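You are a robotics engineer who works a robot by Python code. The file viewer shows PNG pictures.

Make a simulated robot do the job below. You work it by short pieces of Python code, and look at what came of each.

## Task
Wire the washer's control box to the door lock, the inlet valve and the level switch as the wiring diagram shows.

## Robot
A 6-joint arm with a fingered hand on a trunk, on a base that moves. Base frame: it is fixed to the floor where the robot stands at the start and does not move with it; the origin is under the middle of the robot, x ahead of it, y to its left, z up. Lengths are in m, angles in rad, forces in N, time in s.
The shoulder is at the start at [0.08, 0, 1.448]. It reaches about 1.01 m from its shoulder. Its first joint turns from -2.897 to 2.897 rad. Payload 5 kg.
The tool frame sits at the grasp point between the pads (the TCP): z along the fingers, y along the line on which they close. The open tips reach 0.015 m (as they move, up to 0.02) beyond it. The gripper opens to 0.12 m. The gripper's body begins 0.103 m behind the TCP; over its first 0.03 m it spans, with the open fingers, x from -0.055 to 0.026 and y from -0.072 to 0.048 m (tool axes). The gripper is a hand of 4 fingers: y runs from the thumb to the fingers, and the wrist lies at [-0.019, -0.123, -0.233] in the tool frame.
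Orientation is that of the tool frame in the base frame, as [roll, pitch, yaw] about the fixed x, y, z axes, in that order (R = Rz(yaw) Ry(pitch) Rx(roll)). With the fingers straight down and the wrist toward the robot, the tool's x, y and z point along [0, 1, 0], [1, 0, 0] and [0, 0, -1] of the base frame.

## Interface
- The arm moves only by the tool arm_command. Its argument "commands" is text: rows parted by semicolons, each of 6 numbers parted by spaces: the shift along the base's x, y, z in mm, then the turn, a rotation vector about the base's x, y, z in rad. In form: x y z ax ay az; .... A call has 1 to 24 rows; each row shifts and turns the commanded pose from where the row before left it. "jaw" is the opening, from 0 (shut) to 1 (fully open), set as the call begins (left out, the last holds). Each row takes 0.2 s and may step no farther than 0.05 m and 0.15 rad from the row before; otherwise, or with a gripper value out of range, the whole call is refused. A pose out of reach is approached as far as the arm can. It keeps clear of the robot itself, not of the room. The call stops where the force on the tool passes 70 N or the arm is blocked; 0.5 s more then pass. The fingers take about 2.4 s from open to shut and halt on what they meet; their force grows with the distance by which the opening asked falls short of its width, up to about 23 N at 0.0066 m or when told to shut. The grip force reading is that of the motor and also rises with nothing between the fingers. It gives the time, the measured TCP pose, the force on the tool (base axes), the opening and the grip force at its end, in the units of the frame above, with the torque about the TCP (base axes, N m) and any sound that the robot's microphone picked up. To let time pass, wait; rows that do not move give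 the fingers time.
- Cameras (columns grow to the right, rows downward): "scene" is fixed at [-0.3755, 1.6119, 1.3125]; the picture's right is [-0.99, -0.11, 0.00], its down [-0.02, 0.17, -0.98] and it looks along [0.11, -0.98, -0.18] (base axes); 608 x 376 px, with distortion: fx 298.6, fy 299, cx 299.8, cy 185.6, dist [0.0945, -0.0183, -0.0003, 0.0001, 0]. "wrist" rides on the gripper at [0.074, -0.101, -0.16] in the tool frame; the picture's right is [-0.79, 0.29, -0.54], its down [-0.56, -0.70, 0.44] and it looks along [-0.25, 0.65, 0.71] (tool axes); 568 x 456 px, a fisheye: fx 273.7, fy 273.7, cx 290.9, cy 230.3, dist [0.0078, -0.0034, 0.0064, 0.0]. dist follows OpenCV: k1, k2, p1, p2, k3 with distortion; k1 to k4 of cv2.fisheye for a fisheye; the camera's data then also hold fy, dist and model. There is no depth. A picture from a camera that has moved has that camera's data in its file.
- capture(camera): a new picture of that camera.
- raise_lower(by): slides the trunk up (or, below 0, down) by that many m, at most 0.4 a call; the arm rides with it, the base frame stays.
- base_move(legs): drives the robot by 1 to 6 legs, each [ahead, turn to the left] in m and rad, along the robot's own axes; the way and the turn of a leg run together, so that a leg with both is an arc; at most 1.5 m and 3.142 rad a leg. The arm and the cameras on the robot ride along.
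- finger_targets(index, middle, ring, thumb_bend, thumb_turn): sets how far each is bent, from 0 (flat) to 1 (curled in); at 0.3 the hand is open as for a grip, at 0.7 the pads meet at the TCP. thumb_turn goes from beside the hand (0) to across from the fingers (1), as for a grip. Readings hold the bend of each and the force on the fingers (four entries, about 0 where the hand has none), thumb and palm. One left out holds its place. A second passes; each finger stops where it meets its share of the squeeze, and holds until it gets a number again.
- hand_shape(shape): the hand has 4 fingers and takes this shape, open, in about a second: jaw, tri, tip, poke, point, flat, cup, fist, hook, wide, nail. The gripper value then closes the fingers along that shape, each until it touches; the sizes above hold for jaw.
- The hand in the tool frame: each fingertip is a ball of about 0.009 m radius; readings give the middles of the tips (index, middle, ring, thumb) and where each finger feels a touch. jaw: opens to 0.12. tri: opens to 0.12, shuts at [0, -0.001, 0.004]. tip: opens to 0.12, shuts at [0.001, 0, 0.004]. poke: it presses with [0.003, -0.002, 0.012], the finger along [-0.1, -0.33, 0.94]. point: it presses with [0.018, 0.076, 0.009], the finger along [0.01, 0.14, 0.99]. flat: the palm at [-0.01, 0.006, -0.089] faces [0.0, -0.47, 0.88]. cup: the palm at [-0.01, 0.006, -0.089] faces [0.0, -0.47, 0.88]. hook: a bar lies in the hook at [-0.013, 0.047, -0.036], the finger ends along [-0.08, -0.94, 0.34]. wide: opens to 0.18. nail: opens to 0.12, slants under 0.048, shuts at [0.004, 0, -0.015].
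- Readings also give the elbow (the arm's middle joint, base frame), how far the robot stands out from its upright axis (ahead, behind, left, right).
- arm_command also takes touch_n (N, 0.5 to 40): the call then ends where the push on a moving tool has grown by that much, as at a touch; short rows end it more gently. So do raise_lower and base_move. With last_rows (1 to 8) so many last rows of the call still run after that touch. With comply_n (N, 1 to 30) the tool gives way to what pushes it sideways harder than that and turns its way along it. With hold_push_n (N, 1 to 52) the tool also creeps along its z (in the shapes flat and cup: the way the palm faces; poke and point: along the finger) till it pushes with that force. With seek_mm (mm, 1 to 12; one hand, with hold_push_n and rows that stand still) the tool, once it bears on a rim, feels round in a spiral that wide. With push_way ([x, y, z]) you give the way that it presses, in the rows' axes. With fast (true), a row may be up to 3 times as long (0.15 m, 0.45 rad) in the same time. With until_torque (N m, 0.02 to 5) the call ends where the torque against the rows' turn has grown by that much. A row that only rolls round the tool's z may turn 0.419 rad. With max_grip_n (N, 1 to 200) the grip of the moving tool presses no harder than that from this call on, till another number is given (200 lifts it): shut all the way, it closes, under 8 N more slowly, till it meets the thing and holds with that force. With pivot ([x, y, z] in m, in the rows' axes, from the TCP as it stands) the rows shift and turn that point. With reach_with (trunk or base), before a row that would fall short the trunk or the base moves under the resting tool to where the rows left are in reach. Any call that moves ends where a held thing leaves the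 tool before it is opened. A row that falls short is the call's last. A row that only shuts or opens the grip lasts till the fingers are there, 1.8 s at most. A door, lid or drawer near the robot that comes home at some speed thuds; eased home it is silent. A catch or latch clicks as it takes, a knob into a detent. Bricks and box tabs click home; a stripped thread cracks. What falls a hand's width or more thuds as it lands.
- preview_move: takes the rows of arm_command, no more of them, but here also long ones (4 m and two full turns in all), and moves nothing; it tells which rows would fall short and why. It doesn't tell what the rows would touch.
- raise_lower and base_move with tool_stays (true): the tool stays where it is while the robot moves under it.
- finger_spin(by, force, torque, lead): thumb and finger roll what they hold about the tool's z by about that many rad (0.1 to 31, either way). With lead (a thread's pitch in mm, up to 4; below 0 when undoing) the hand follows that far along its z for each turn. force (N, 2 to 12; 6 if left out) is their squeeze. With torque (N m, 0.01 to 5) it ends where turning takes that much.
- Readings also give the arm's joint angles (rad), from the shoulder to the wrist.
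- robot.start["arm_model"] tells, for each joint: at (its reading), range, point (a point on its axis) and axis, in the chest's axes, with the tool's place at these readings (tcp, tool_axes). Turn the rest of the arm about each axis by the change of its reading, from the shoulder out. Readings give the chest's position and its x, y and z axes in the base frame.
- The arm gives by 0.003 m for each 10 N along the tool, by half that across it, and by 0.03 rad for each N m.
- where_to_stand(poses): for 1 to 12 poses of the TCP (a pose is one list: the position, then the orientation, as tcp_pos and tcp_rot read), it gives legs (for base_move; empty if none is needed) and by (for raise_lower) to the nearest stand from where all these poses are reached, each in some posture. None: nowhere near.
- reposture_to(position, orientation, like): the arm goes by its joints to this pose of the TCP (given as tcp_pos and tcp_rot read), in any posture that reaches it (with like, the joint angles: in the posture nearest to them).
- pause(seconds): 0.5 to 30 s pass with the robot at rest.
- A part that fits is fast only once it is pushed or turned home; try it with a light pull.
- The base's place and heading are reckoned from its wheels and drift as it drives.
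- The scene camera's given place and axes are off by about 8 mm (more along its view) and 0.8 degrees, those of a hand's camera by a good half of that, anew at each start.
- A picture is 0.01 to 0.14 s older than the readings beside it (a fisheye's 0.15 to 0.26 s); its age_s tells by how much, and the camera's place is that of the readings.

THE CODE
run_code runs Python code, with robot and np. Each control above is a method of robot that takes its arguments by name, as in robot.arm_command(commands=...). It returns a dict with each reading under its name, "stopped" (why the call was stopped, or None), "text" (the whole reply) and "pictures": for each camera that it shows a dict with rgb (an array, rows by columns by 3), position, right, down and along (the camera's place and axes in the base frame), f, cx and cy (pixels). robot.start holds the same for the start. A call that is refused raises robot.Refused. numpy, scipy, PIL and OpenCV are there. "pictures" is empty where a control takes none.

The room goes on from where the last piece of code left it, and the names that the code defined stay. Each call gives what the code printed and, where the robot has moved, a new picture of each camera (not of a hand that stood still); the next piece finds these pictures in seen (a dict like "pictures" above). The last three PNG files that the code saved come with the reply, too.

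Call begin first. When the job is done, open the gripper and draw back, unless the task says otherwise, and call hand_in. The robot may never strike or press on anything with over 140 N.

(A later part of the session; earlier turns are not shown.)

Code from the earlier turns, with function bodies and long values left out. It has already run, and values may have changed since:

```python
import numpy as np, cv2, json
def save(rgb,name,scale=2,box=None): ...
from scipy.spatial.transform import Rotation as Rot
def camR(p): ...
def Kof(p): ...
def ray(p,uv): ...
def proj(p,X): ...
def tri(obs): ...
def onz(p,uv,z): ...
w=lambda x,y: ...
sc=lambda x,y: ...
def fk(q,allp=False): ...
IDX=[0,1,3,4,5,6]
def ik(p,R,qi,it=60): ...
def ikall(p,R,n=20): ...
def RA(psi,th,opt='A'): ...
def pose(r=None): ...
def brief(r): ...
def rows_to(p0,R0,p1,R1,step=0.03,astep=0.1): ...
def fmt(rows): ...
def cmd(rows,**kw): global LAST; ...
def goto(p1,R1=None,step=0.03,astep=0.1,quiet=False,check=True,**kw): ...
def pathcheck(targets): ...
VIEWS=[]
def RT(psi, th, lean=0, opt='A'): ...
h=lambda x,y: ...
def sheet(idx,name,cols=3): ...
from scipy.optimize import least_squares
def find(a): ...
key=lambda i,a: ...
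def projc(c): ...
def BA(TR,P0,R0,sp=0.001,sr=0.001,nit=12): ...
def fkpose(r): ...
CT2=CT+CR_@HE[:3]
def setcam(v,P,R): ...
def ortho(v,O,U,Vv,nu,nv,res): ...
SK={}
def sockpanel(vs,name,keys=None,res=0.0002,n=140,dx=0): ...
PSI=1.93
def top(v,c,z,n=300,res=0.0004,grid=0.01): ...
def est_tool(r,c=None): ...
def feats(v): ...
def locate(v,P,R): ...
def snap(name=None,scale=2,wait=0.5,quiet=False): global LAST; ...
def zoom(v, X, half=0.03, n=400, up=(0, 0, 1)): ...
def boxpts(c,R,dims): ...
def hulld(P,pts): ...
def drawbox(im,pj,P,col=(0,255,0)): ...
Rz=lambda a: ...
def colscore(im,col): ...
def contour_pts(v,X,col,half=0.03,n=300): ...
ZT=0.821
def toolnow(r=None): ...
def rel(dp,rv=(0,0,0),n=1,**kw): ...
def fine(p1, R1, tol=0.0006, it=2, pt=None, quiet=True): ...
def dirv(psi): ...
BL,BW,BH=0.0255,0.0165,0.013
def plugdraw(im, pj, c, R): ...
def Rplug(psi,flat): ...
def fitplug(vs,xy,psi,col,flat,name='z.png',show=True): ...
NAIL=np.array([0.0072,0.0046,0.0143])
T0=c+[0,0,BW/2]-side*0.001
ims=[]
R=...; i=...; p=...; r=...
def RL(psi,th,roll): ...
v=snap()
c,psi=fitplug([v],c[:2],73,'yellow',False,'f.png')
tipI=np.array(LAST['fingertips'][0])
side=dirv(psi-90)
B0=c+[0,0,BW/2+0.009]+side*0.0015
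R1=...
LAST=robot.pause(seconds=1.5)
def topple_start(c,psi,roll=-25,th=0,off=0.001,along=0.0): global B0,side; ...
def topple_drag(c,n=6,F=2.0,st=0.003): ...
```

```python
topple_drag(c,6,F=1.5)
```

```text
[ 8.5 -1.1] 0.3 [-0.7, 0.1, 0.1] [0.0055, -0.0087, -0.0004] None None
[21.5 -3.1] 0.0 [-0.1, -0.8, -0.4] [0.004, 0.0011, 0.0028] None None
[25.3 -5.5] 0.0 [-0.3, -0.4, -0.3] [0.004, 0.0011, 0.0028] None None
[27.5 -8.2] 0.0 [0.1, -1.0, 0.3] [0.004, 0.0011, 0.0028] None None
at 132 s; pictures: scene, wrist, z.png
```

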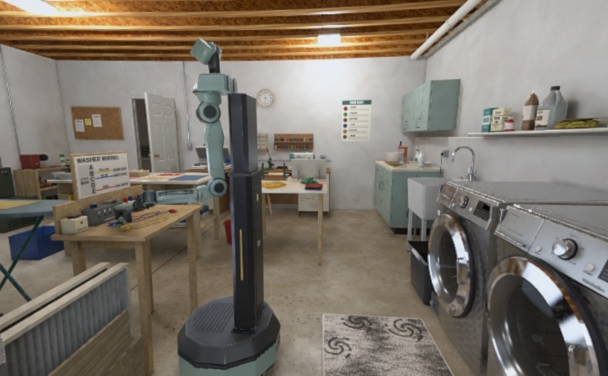

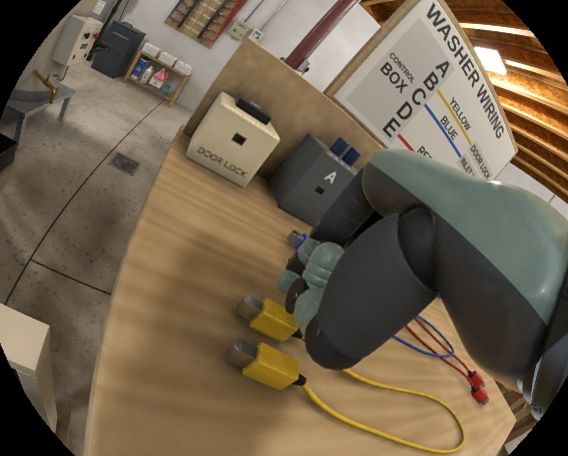

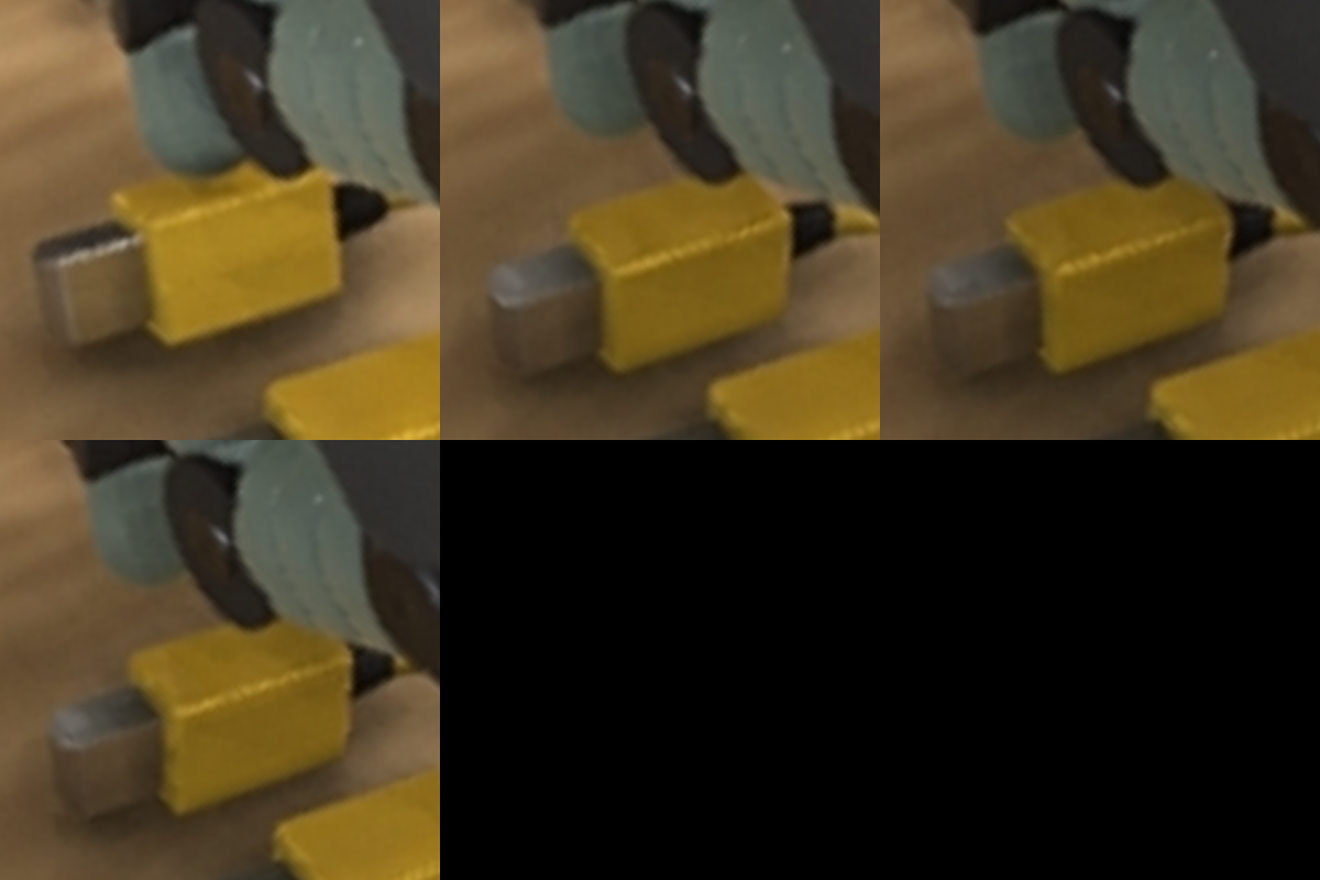

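```python
rel([0,0,0.05],n=3)
goto([0.785,0.125,0.90],RA(psi,0),quiet=True)
LAST=robot.hand_shape(shape='tip');cmd([np.zeros(6)],jaw=0.4);v=snap();print(LAST['fingertips'],LAST['finger_gap'])
c,psi=fitplug([v],c[:2],73,'yellow',False,'f.png')
def stroke(c,psi,sgn=1,th=0,path=((-21,11),(-17.5,15.5),(-14,19),(-9.5,22),(-5,24),(0,24),(5,23.5),(10,22.5),(14,22)),R1=None):
    # sgn=+1: thumb pushes toward tool +y; -1: index pushes toward tool -y
    side=dirv(psi-90)*sgn;R1=RA(psi,th) if R1 is None else R1
    fi=3 if (R1[:,1]@side)>0 else 0
    tp=np.array(LAST['fingertips'][fi]);piv=np.r_[c[:2],ZT]+side*BH/2
    W=lambda u,z:piv+side*u/1000+[0,0,z/1000]
    pathcheck([(W(-25,40)-R1@tp,R1),(W(-25,11)-R1@tp,R1)])
    goto(W(-25,45)-R1@tp,R1,quiet=True)
    fine(W(-25,30),R1,pt=tp,it=1)
    rel([0,0,-0.017],n=4)
    v=fine(W(-24.5,11),R1,pt=tp,it=1);ims=[zoom(v,c+side*.007,0.03,300)[0]]
    last=(-24.5,11)
    for u,z in path:
        r=rel(W(u,z)-W(*last),n=3);last=(u,z)
        v=snap(quiet=True,wait=0);p,R=v['tool'];b=p+R@np.array(r['fingertips'][fi])-piv
        print((u,z),np.round([b@side*1000,b[2]*1000],1),r['finger forces'],r['fingertips'][fi])
        ims.append(zoom(v,c+side*.007,0.03,300)[0])
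    while len(ims)%5: ims.append(ims[-1]*0)
    save(np.vstack([np.hstack(ims[i:i+5]) for i in range(0,len(ims),5)]),'z.png',1)
stroke(c,psi)
```

```text
view 53 tool [0.7842 0.1251 0.9001] (254, 0.18, array([-0.2,  0.4, -0.2, -0.1, -1.2, -0.4]))
[[0.0, 0.0324, 0.0049], [-0.0121, -0.0048, -0.056], [-0.0335, -0.0085, -0.0658], [-0.0004, -0.0339, 0.0044]] 0.0467
plug yellow upright [ 0.7712  0.1326 75.9276] res 0.97
  to [0.7862 0.1292 0.8654] q [-0.4  -0.03  1.89 -0.38 -1.33  0.63] worst 0.0 min|q5| 1.33 elbow [0.35 0.01 1.04]
  to [0.7862 0.1292 0.8364] q [-0.4  -0.04  1.81 -0.39 -1.26  0.67] worst 0.0 min|q5| 1.26 elbow [0.35 0.01 1.04]
fine: view 55 err mm [ 0.1 -0.5 -1. ] ang [ 0.003  0.003 -0.001]
fine: view 57 err mm [ 1.  -0.5  0.2] ang [-0.004 -0.006 -0.001]
(-21, 11) [-24.2  10.8] [0.3, 0.0, 0.0, 0.1, 0.2, 0.0] [-0.0004, -0.0339, 0.0044]
(-17.5, 15.5) [-19.5  14.5] [0.0, 0.0, 0.1, 0.0, 0.2, 0.0] [-0.0004, -0.0339, 0.0044]
(-14, 19) [-16.3  18.9] [0.0, 0.1, 0.1, 0.0, 0.1, 0.1] [-0.0004, -0.0339, 0.0044]
(-9.5, 22) [-12.   21.9] [0.1, 0.0, 0.1, 0.1, 0.1, 0.0] [-0.0004, -0.0339, 0.0044]
(-5, 24) [-6.6 24.5] [0.0, 0.1, 0.0, 0.1, 0.2, 0.1] [-0.0004, -0.0339, 0.0044]
(0, 24) [-1.4 25.4] [0.1, 0.0, 0.1, 0.0, 0.4, 0.0] [-0.0004, -0.0339, 0.0044]
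(5, 23.5) [ 4.  26.3] [0.0, 0.0, 0.0, 0.0, 0.2, 0.0] [0.0001, -0.0335, 0.0025]
(10, 22.5) [ 8.6 25.7] [0.0, 0.0, 0.1, 0.0, 1.8, 0.0] [0.0001, -0.0335, 0.0025]
(14, 22) [11.9 25.7] [0.0, 0.0, 0.0, 0.1, 1.9, 0.0] [0.0001, -0.0335, 0.0025]
at 152 s; pictures: scene, wrist, f.png, z.png
```

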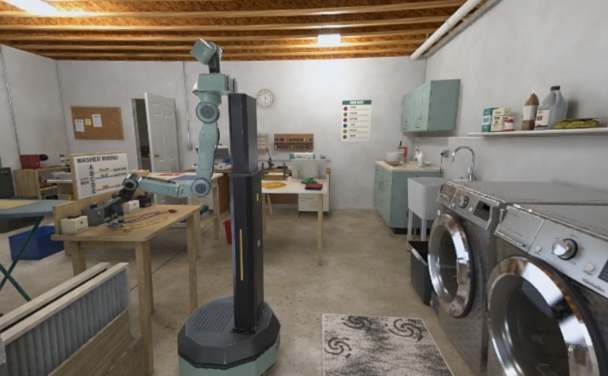

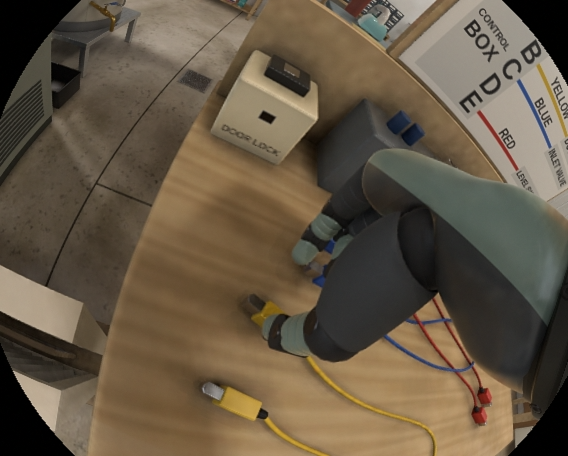

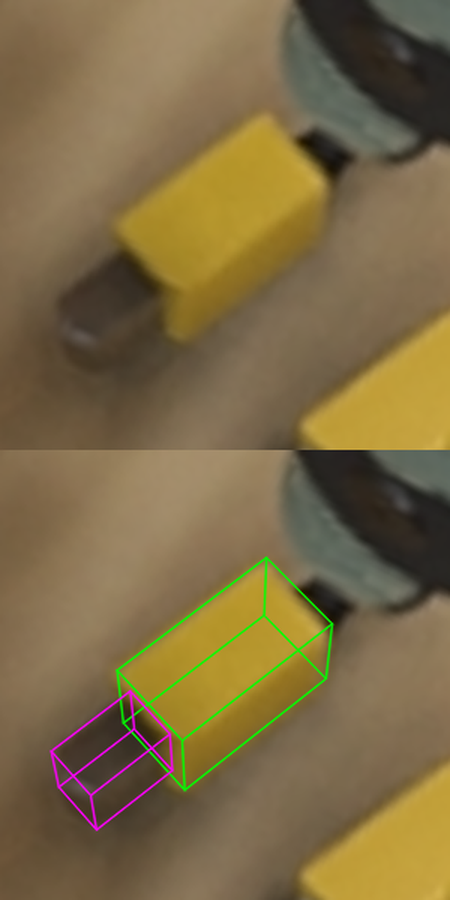

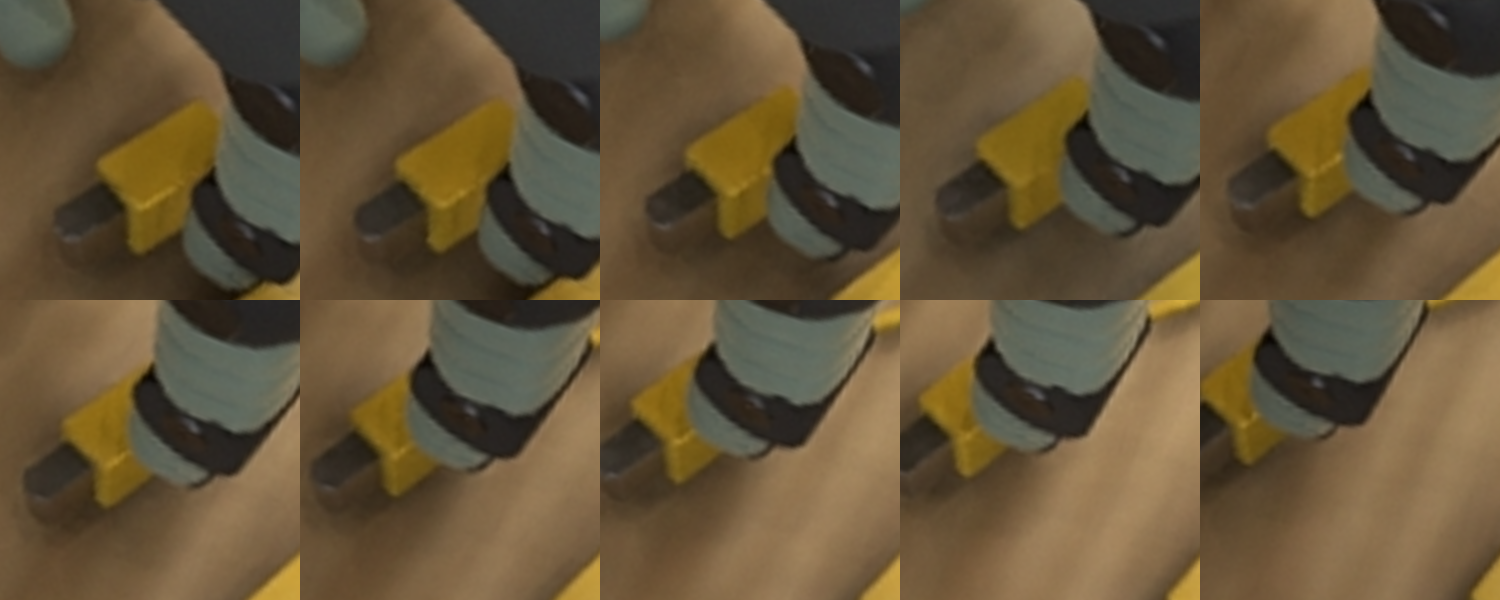

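```python
rel([0,0,0.06],n=4);v=snap()
c,psi=fitplug([v],[0.797,0.125],76,'yellow',False,'f.png')
C0=np.array(LAST['chest position'])
for th in (20,30,40,50):
  for ro in (80,):
    print('th',th,'roll',ro)
    for k in ['lock','B','E','level']:
        P=SK[k]-[0.02,0,0];R_=RL(PSI,th,ro)
        print('  ',k,[np.round(q,2)[IDX].tolist() for q in ikall(P-C0,R_,10) if q[5]<0],'wrist',np.round(P+R_@[-0.019,-0.123,-0.233],2))
```

```text
view 67 tool [0.8227 0.1191 0.9075] (209, 0.18, array([ 0.4,  0.4, -0. , -0.9, -0.4,  0.2]))
plug yellow upright [ 0.7995  0.1233 65.4954] res 0.83
th 20 roll 80
   lock [[0.02, 0.36, 1.17, 0.74, -1.3, 1.72]] wrist [ 0.85 -0.01  1.03]
   B [[0.32, 0.47, 1.0, 0.77, -1.46, 1.45]] wrist [ 0.85 -0.18  1.03]
   E [[0.52, 0.7, 0.58, 0.76, -1.46, 1.18]] wrist [ 0.85 -0.3   1.03]
   level [] wrist [ 0.86 -0.59  1.03]
th 30 roll 80
   lock [[-0.02, 0.26, 1.31, 0.69, -1.17, 1.89]] wrist [0.81 0.01 1.02]
   B [[0.31, 0.35, 1.18, 0.77, -1.36, 1.61]] wrist [ 0.81 -0.16  1.02]
   E [[0.52, 0.52, 0.9, 0.79, -1.43, 1.38]] wrist [ 0.82 -0.28  1.02]
   level [] wrist [ 0.83 -0.57  1.02]
th 40 roll 80
   lock [[-0.07, 0.18, 1.41, 0.59, -1.02, 2.09]] wrist [0.78 0.03 1.02]
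   B [[0.28, 0.24, 1.32, 0.74, -1.22, 1.76]] wrist [ 0.78 -0.13  1.02]
   E [[0.51, 0.39, 1.1, 0.79, -1.33, 1.54]] wrist [ 0.79 -0.26  1.02]
   level [] wrist [ 0.8  -0.54  1.02]
th 50 roll 80
   lock [[-0.15, 0.12, 1.47, 0.44, -0.88, 2.33]] wrist [0.75 0.06 1.02]
   B [[0.23, 0.15, 1.43, 0.67, -1.07, 1.94]] wrist [ 0.76 -0.1   1.01]
   E [[0.48, 0.28, 1.25, 0.77, -1.2, 1.69]] wrist [ 0.76 -0.23  1.01]
   level [] wrist [ 0.77 -0.51  1.01]
at 153 s; pictures: scene, wrist, f.png
```

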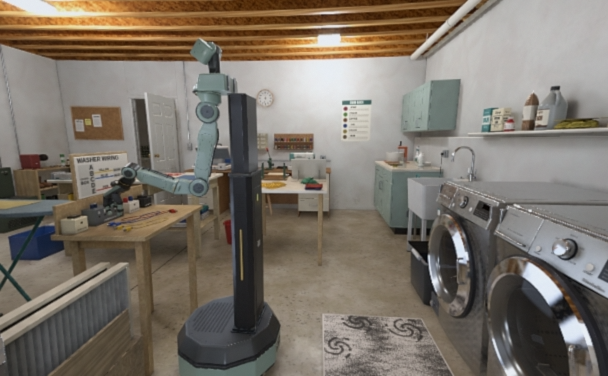

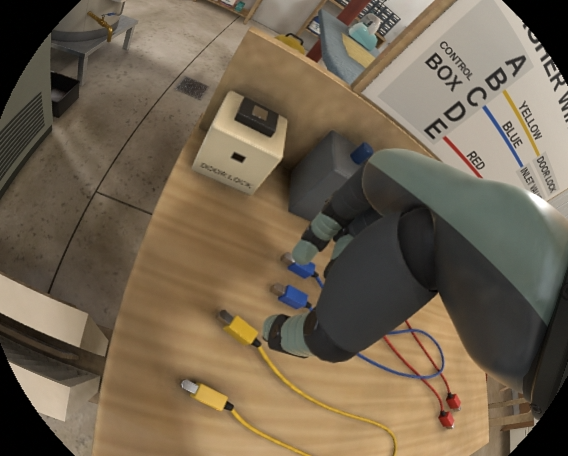

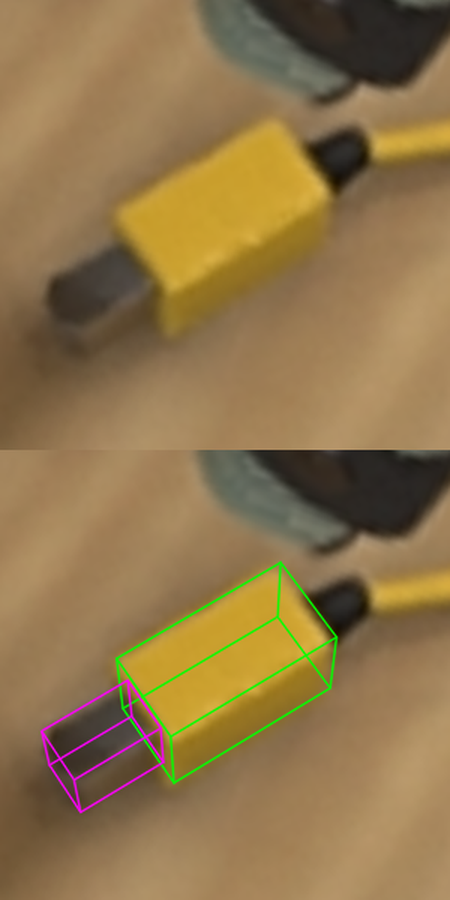

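```python
goto([0.82,0.0,0.96],RA(50,20),quiet=True)
cmd([np.zeros(6)],jaw=0.11)
LAST=robot.raise_lower(by=-0.10,tool_stays=True);brief(LAST);print(LAST['chest position'])
V=[((0.84,-0.2,0.95),RL(10,35,30)),((0.88,-0.29,0.92),RL(PSI,40,90)),((0.88,-0.29,0.87),RL(PSI,40,90))]
pathcheck(V)
```

```text
t 158.8 p [0.8209 0.0017 0.9576] rpy [3.138, -0.348, 0.874] F [0.7, -0.4, -0.2] gap 0.015 gf 0.1 stop None q [-0.023, 0.098, 0.0, 2.299, -0.195, -1.689, 0.74] snd []
[0.2468, -0.0006, 1.3477]
  to [ 0.84 -0.2   0.95] q [ 0.52  0.26  2.05  0.15 -1.81  1.29] worst 0.0 min|q5| 1.7 elbow [ 0.45 -0.07  0.96]
  to [ 0.88 -0.29  0.92] q [ 0.86  0.61  1.1   0.94 -1.81  1.56] worst 0.0 min|q5| 1.81 elbow [ 0.5  -0.2   1.04]
  to [ 0.88 -0.29  0.87] q [ 0.86  0.62  0.93  0.91 -1.72  1.43] worst 0.0 min|q5| 1.72 elbow [ 0.5  -0.2   1.04]
at 159 s; pictures: scene, wrist
```

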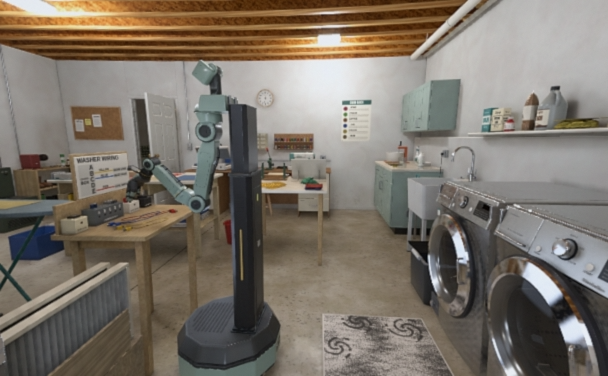

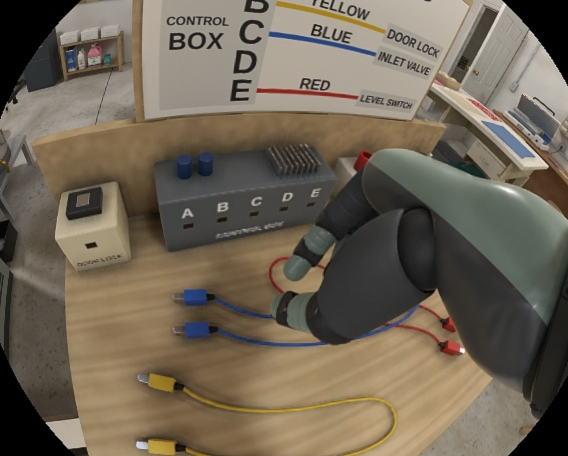

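```python
for p_,R_ in V[:2]: goto(p_,R_,quiet=True)
v=snap()
rel([0,0,-0.03],n=4)
def feel_down(maxd=0.04):
    r=rel([0,0,-maxd],n=24,touch_n=2.0);p,R=toolnow();brief(r);print('tool',p,'above table',p[2]-ZT,r['finger forces'],r.get('touch'),r['ft_torque'])
    r=robot.pause(seconds=1);print(r['mean force'],r['ft_torque'],r['finger forces'])
feel_down()
v=snap('w')
rel([0,0,0.02],n=3)
```

```text
view 68 tool [ 0.881  -0.2904  0.9186] (130, 0.39, array([-0. , -0.6, -0.5, -0. ,  0.5,  1.3]))
t 168.7 p [ 0.8813 -0.2905  0.8712] rpy [-1.574, -0.001, -0.656] F [-0.2, -0.1, 0.3] gap 0.015 gf 0.0 stop stopped in row 14: the force on the tool changed by as much as was asked; the commanded pose now lies on the row's line, as far along as the tool got q [0.857, 0.625, 0.0, 0.922, 0.909, -1.714, 1.428] snd []
tool [ 0.8817 -0.29    0.8706] above table 0.04961445082732463 [0.1, 0.0, 0.1, 0.0, 0.0, 0.0] None [-0.03, 0.05, 0.0]
[0.26, -0.47, 0.99] [-0.07, 0.02, -0.02] [0.0, 0.0, 0.0, 0.0, 0.0, 0.0]
view 69 tool [ 0.8806 -0.2893  0.8694] (66, 0.42, array([ 0.2, -0.5, -0.9, -0.2,  0.6,  0.5]))
at 171 s; pictures: scene, wrist, w.png
```

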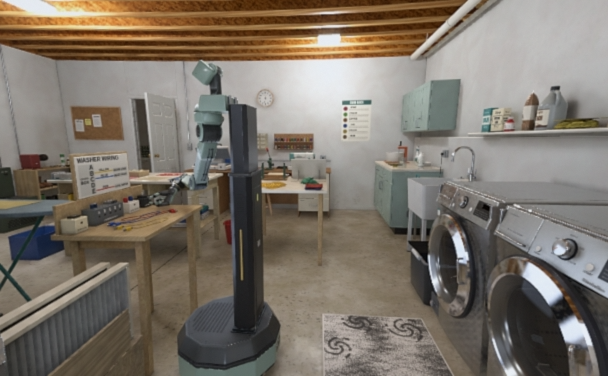

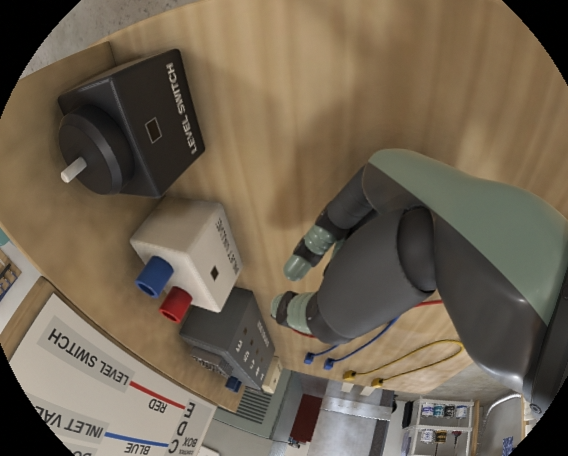

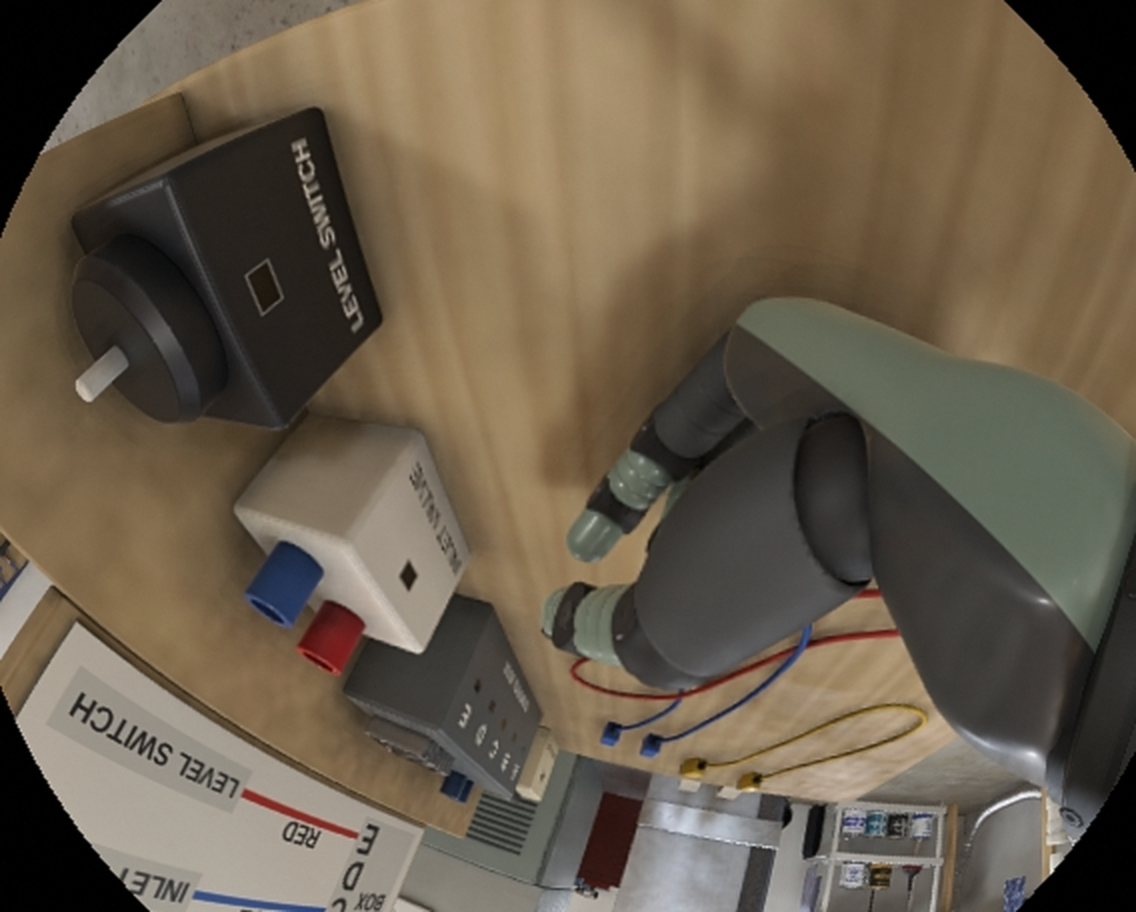

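```python
lv=zoom(VIEWS[69],SK['level'],0.012,500)[0];o=ortho(VIEWS[69],SK['level'],[0.0337,-1,0],[0,0,-1],500,500,0.00005)
o=o.copy();o[250,::4]=255;o[::4,250]=255
save(np.clip(np.hstack([lv,o]).astype(float)*2,0,255),'z.png',1)
rel([0,0,0.03],n=2)
r=robot.finger_targets(index=0.45)
for tb in [0.62,0.66,0.70,0.73,0.76,0.79,0.82,0.86]:
    r=robot.finger_targets(thumb_bend=tb);print(tb,r['bend'],r['fingertips'][3],r['fingertips'][0],r['finger forces'],r['finger_gap'])
    if tb==0.76: LAST=r;v=snap(wait=0);save(v['rgb'],'w.png',4,(230,200,400,380))
r=robot.finger_targets(thumb_bend=0.5)
for ib in [0.5,0.54,0.58,0.62,0.66,0.7]:
    r=robot.finger_targets(index=ib);print(ib,r['bend'],r['fingertips'][0],r['finger forces'])
LAST=r
```

```text
0.62 [0.45, 0.93, 0.95, 0.62, 1.0] [-0.0004, -0.0218, 0.0034] [0.0081, 0.0473, 0.0058] [0.0, 0.0, 0.1, 0.0, 0.0, 0.1] 0.0541
0.66 [0.45, 0.93, 0.95, 0.66, 1.0] [0.0003, -0.0165, 0.0053] [0.0081, 0.0473, 0.0058] [0.1, 0.0, 0.0, 0.0, 0.0, 0.0] 0.0483
0.7 [0.45, 0.93, 0.95, 0.71, 1.0] [-0.0001, -0.0103, 0.0042] [0.0081, 0.0473, 0.0058] [0.1, 0.0, 0.0, 0.0, 0.0, 0.0] 0.0426
0.73 [0.45, 0.93, 0.95, 0.74, 1.0] [0.0016, -0.0027, 0.0007] [0.0081, 0.0473, 0.0058] [0.1, 0.0, 0.0, 0.1, 0.1, 0.0] 0.0356
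0.76 [0.45, 0.93, 0.95, 0.77, 1.0] [0.0028, 0.0037, -0.002] [0.0081, 0.0473, 0.0058] [0.0, 0.0, 0.1, 0.1, 0.0, 0.1] 0.029
view 70 tool [ 0.8814 -0.2895  0.9194] (135, 0.4, array([-0.1, -0.6, -0.3,  0. ,  0.2,  1.7]))
0.79 [0.45, 0.93, 0.95, 0.79, 1.0] [0.0048, 0.01, -0.0047] [0.0081, 0.0473, 0.0058] [0.1, 0.1, 0.0, 0.0, 0.0, 0.1] 0.0234
0.82 [0.45, 0.93, 0.95, 0.81, 1.0] [0.0056, 0.0147, -0.008] [0.0081, 0.0473, 0.0058] [0.0, 0.0, 0.1, 0.0, 0.0, 0.0] 0.0194
0.86 [0.45, 0.93, 0.95, 0.91, 0.96] [0.0075, 0.0228, -0.0147] [0.0081, 0.0473, 0.0058] [0.1, 0.0, 0.1, 0.0, 0.1, 0.0] 0.0164
0.5 [0.5, 0.93, 0.95, 0.5, 1.0] [0.0076, 0.0388, 0.0053] [0.0, 0.1, 0.1, 0.0, 0.0, 0.0]
0.54 [0.54, 0.93, 0.95, 0.5, 1.0] [0.0075, 0.0331, 0.0056] [0.0, 0.1, 0.0, 0.0, 0.1, 0.0]
0.58 [0.57, 0.93, 0.95, 0.5, 1.0] [0.0071, 0.0274, 0.0047] [0.0, 0.1, 0.0, 0.0, 0.1, 0.1]
0.62 [0.61, 0.93, 0.95, 0.52, 1.0] [0.0079, 0.0206, 0.0043] [0.0, 0.0, 0.1, 0.1, 0.0, 0.0]
0.66 [0.66, 0.93, 0.95, 0.56, 1.0] [0.0078, 0.0151, 0.0053] [0.1, 0.1, 0.0, 0.0, 0.1, 0.1]
0.7 [0.7, 0.93, 0.95, 0.58, 1.0] [0.0077, 0.0094, 0.0033] [0.0, 0.1, 0.1, 0.1, 0.0, 0.1]
at 188 s; pictures: scene, wrist, z.png, w.png
```

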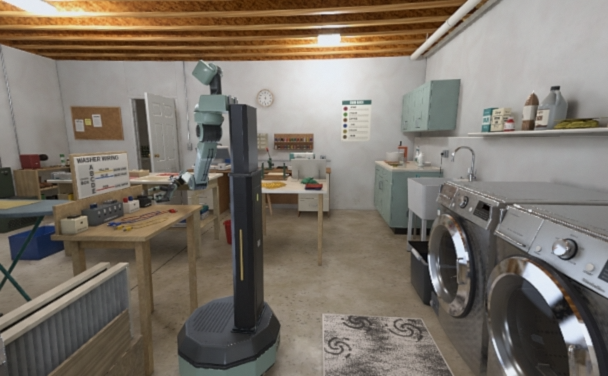

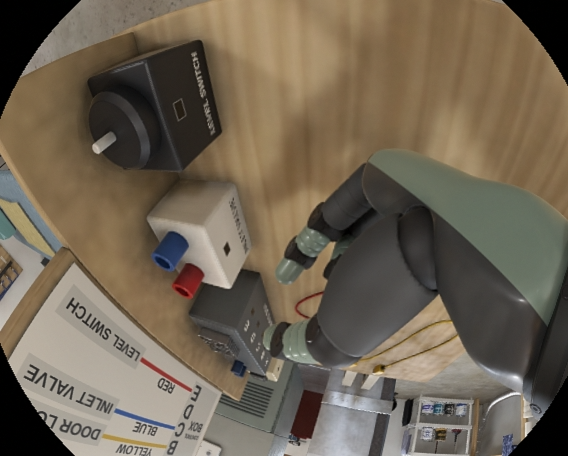

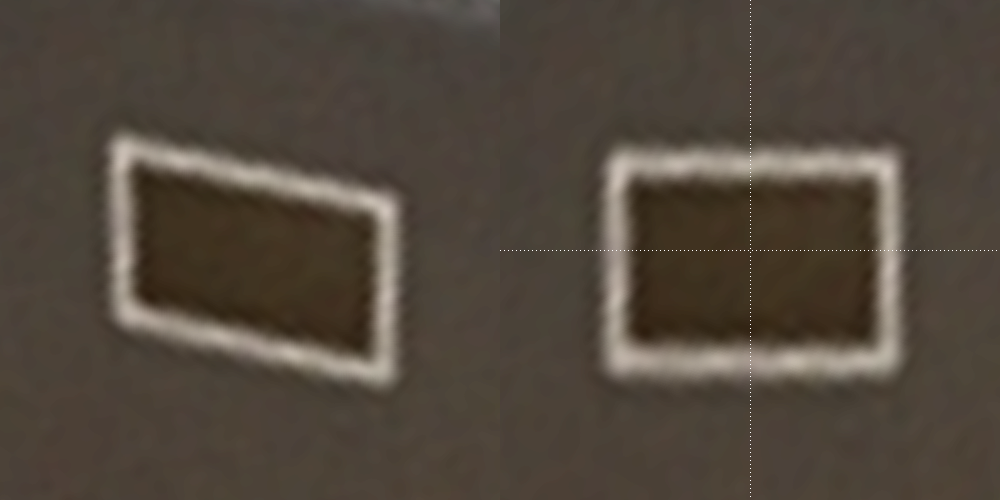

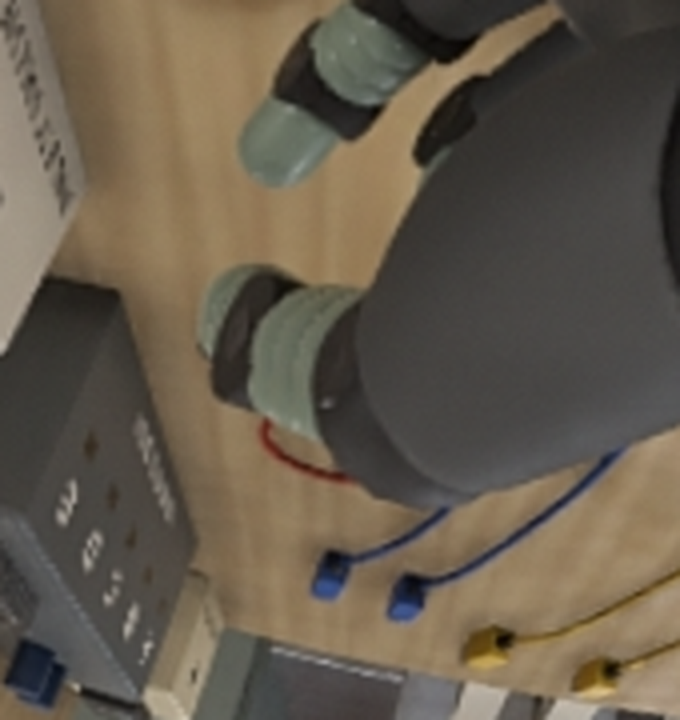

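```python
print(LAST['fingertips'],LAST['bend'])
LAST=robot.finger_targets(index=0.50)
LAST=robot.finger_targets(thumb_bend=0.745);print(LAST['fingertips'],LAST['bend'])
TH_F=np.array([0.003,0.0045,-0.0023]);IX_F=np.array([0.0075,0.034,0.0056])
def handframe(th,T=None,I=None):
    T=TH_F if T is None else T;I=IX_F if I is None else I
    a=(I-T)/np.linalg.norm(I-T);d=np.array([np.cos(np.radians(th)),0,np.sin(np.radians(th))]);d-=a*(a@d);d/=np.linalg.norm(d)
    return (T+I)/2,np.stack([d,a,np.cross(a,d)],1)   # pinch point, columns: plug axis, thumb->index, plug top
def Wf(psi,roll=0):
    d=dirv(psi);s_=dirv(psi-90);return Rot.from_rotvec(d*np.radians(roll)).as_matrix()@np.stack([d,s_,np.cross(s_,d)],1)
def handpose(P,psi,roll,th,m=None,F=None):
    if m is None: m,F=handframe(th)
    R=Wf(psi,roll)@F.T;return np.array(P)-R@m,R
TH=38
c=np.array([0.8481,0.0726,ZT+.008]);psi=79.4
V=[handpose((0.85,-0.15,0.95),20,40,TH),handpose((0.85,0.06,0.92),psi,0,TH),handpose((0.848,0.069,0.87),psi,0,TH)]
pathcheck(V+[handpose((0.848,0.069,0.832),psi,0,TH),handpose((0.848,0.069,0.9),psi,0,TH),handpose((0.85,-0.1,0.92),40,40,TH),handpose((0.90,-0.25,0.89),PSI,90,TH),handpose((0.955,-0.246,0.87),PSI,90,TH)])
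p_,R_=handpose((0.848,0.069,0.832),psi,0,TH)
for n_,x_ in [('wrist',[-0.019,-0.123,-0.233]),('cam',CT2),('ring',[-0.033,-0.008,-0.065]),('edge',[-0.06,-0.03,-0.09]),('edge2',[-0.055,-0.072,-0.103])]: print(n_,p_+R_@x_)
```

```text
[[0.0077, 0.0094, 0.0033], [-0.012, -0.0042, -0.0551], [-0.0334, -0.0085, -0.0654], [-0.0026, -0.0403, 0.0033]] [0.7, 0.93, 0.95, 0.58, 1.0]
[[0.0073, 0.0394, 0.0048], [-0.012, -0.0042, -0.0551], [-0.0334, -0.0085, -0.0654], [0.0032, 0.0001, -0.0005]] [0.5, 0.93, 0.95, 0.74, 1.0]
  to [ 0.8441 -0.1333  0.9594] q [ 0.33  0.31  2.08 -0.01 -2.01  1.47] worst 0.0 min|q5| 1.83 elbow [ 0.48 -0.05  0.97]
  to [0.8308 0.0638 0.9158] q [ 0.05 -0.12  2.2   0.2  -1.12  0.61] worst 0.0 min|q5| 1.12 elbow [ 0.32 -0.    0.94]
  to [0.8288 0.0728 0.8658] q [ 0.02 -0.16  2.09  0.19 -0.96  0.61] worst 0.0 min|q5| 0.96 elbow [ 0.3  -0.    0.94]
  to [0.8288 0.0728 0.8278] q [ 0.02 -0.18  1.99  0.21 -0.85  0.58] worst 0.0 min|q5| 0.85 elbow [ 0.29 -0.    0.94]
  to [0.8288 0.0728 0.8958] q [ 0.02 -0.14  2.16  0.18 -1.05  0.63] worst 0.0 min|q5| 0.86 elbow [ 0.31 -0.    0.94]
  to [ 0.8388 -0.0863  0.9294] q [ 0.31  0.26  2.04  0.13 -1.94  1.21] worst 0.0 min|q5| 1.12 elbow [ 0.46 -0.05  0.96]
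  to [ 0.9    -0.2458  0.9096] q [ 0.72  0.65  1.16  0.7  -1.92  1.75] worst 0.0 min|q5| 1.92 elbow [ 0.54 -0.18  1.05]
  to [ 0.955  -0.2418  0.8896] q [ 0.66  0.78  0.85  0.67 -1.75  1.68] worst 0.0001 min|q5| 1.75 elbow [ 0.58 -0.19  1.09]
wrist [ 0.631  -0.0059  0.9843]
cam [0.7054 0.0906 0.9801]
ring [0.7891 0.0188 0.8576]
edge [ 0.7529 -0.0042  0.8581]
edge2 [0.7123 0.0114 0.8664]
at 190 s; pictures: scene, wrist
```

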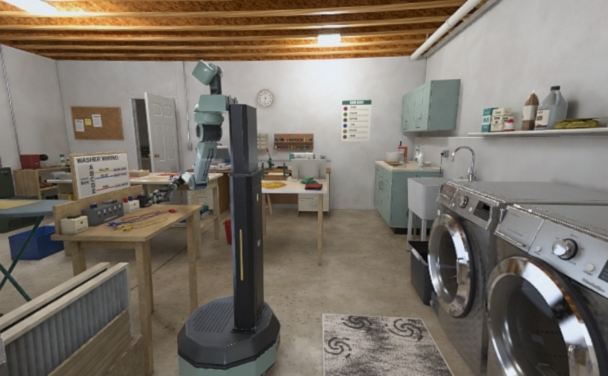

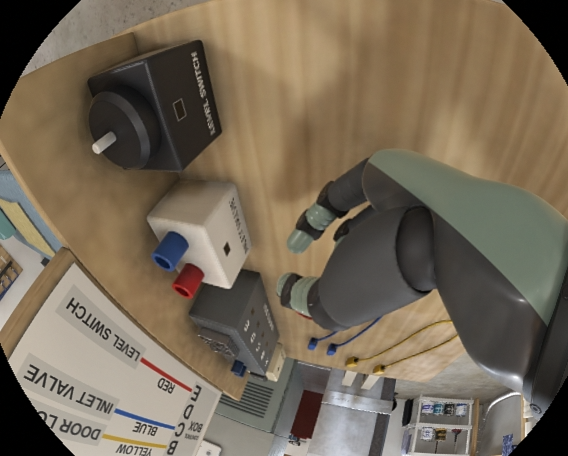

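```python
LAST=robot.raise_lower(by=0.04);brief(LAST)
V=[handpose((0.85,-0.15,0.94),20,40,TH),handpose((0.85,0.06,0.91),psi,0,TH),handpose((0.848,0.069,0.865),psi,0,TH)]
pathcheck(V+[handpose((0.848,0.069,0.832),psi,0,TH),handpose((0.848,0.069,0.9),psi,0,TH),handpose((0.85,-0.1,0.92),40,40,TH),handpose((0.90,-0.25,0.89),PSI,90,TH),handpose((0.96,-0.246,0.87),PSI,90,TH)])
for p_,R_ in V: goto(p_,R_,quiet=True)
v=snap('w')
c,psi=fitplug([v],c[:2],psi,'blue',False,'f.png')
print(LAST['fingertips'])
```

```text
t 191.1 p [ 0.882  -0.2904  0.9587] rpy [-1.572, -0.001, -0.66] F [0.5, -0.1, 0.3] gap 0.0252 gf 0.0 stop None q [0.857, 0.613, 0.0, 1.091, 0.935, -1.81, 1.557] snd []
  to [ 0.8441 -0.1333  0.9494] q [ 0.33  0.24  2.02 -0.01 -1.87  1.47] worst 0.0 min|q5| 1.82 elbow [ 0.45 -0.04  1.  ]
  to [0.8308 0.0638 0.9058] q [ 0.04 -0.16  2.09  0.22 -0.97  0.58] worst 0.0 min|q5| 0.97 elbow [ 0.3  -0.    0.98]
  to [0.8288 0.0728 0.8608] q [ 0.01 -0.18  1.98  0.21 -0.83  0.58] worst 0.0 min|q5| 0.83 elbow [ 0.29 -0.    0.98]
  to [0.8288 0.0728 0.8278] q [ 0.01 -0.19  1.89  0.23 -0.74  0.55] worst 0.0 min|q5| 0.74 elbow [ 0.29 -0.    0.98]
  to [0.8288 0.0728 0.8958] q [ 0.01 -0.17  2.07  0.19 -0.94  0.61] worst 0.0 min|q5| 0.75 elbow [ 0.3  -0.    0.98]
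  to [ 0.8388 -0.0863  0.9294] q [ 0.31  0.21  1.99  0.12 -1.83  1.2 ] worst 0.0 min|q5| 1.0 elbow [ 0.44 -0.04  1.  ]
  to [ 0.9    -0.2458  0.9096] q [ 0.71  0.64  1.07  0.68 -1.84  1.68] worst 0.0 min|q5| 1.84 elbow [ 0.53 -0.18  1.08]
  to [ 0.96   -0.2418  0.8896] q [ 0.65  0.82  0.67  0.66 -1.63  1.6 ] worst 0.0001 min|q5| 1.63 elbow [ 0.58 -0.2   1.14]
view 71 tool [0.829  0.0743 0.8614] (199, 0.28, array([-0.2,  0.3, -0.5, -0.4, -0.3,  0.7]))
plug blue upright [ 0.8471  0.0736 71.7752] res 12.59
[[0.0073, 0.0394, 0.0048], [-0.012, -0.0042, -0.0551], [-0.0334, -0.0085, -0.0654], [0.0021, -0.0004, 0.0004]]
at 198 s; pictures: scene, wrist, w.png, f.png
```

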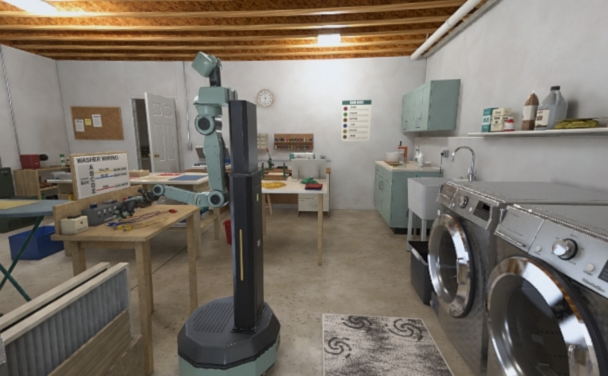

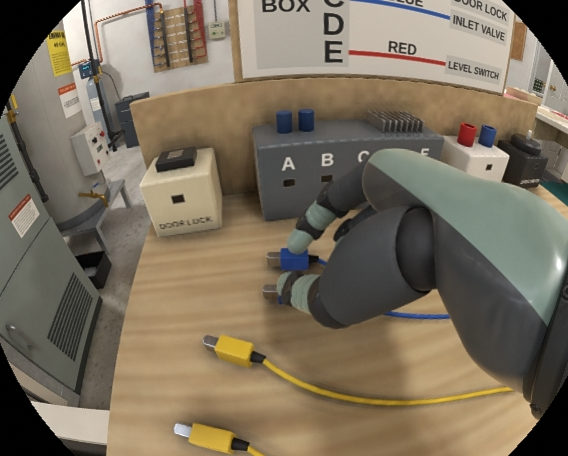

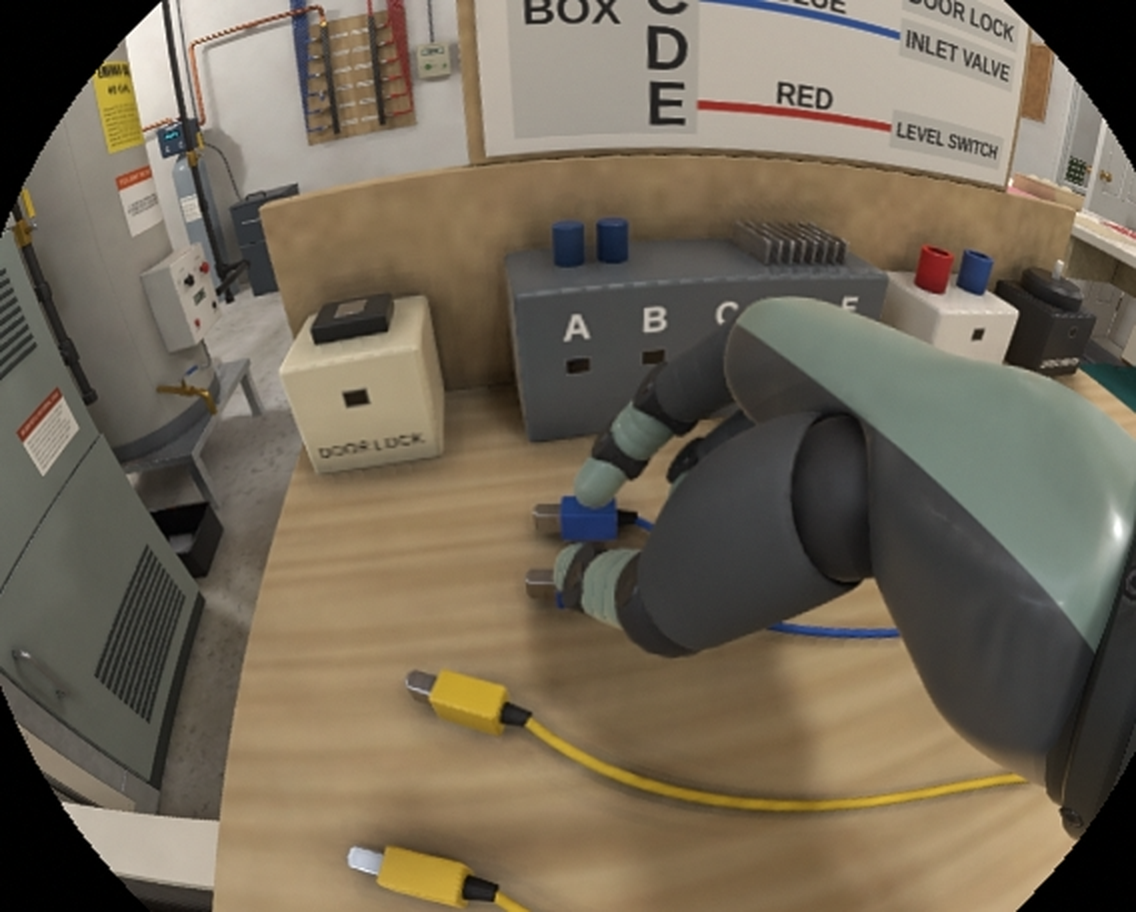

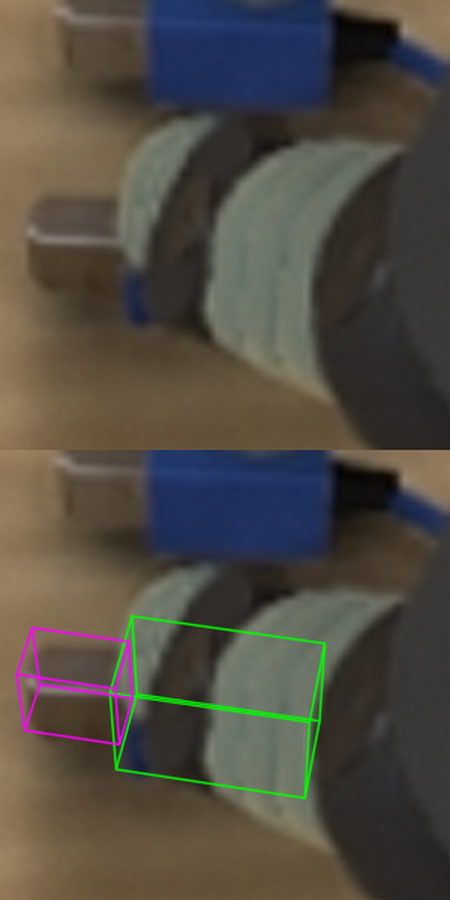

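```python
c=np.array([0.8481,0.0726,ZT+.008]);psi=79.4
m0,F0=handframe(TH)
def descend(c,psi,back=0.003,F=None,m=None):
    m=m0 if m is None else m;F=F0 if F is None else F
    P=np.r_[c[:2],ZT]-dirv(psi)*back
    p_,R_=handpose(P+[0,0,0.032],psi,0,TH,m,F)
    if np.linalg.norm(p_-pose()[0])>0.008: goto(p_,R_,quiet=True)
    fine(P+[0,0,0.032],R_,pt=m,it=1)
    r=rel([0,0,-0.017],n=5,touch_n=4)
    assert not r['stopped'],r['text']
    v=fine(P+[0,0,0.014],R_,pt=m,it=1,tol=0.0008)
    for i in range(7):
        if max(LAST['finger forces'])>0.45: break
        rel([0,0,-0.001])
    v=snap(quiet=True);p,R=v['tool'];ft=np.array(LAST['fingertips'])
    print('felt',i,LAST['finger forces'],LAST['mean force'],LAST.get('touch'),'ball heights idx,thumb',np.round([((p+R@ft[k])[2]-ZT)*1000 for k in (0,3)],1))
    return v
v=descend(c,psi)
im,pj=zoom(v,c,0.035,500);im2=im.copy();plugdraw(im2,pj,c+[0,0,.0002],Rplug(psi,False));save(np.hstack([im,im2]),'z.png',1.2)
```

```text
fine: view 73 err mm [0.2 0.2 0.2] ang [ 0.    -0.006  0.001]
fine: view 75 err mm [-0.9  0.5 -2.2] ang [-0.001  0.007  0.002]
felt 0 [0.0, 0.0, 0.1, 0.0, 3.9, 0.0] [-0.79, 0.14, 4.43] [None, None, None, [-0.0057, 0.0046, 0.0113]] ball heights idx,thumb [16.3 11.7]
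at 204 s; pictures: scene, wrist, z.png
```

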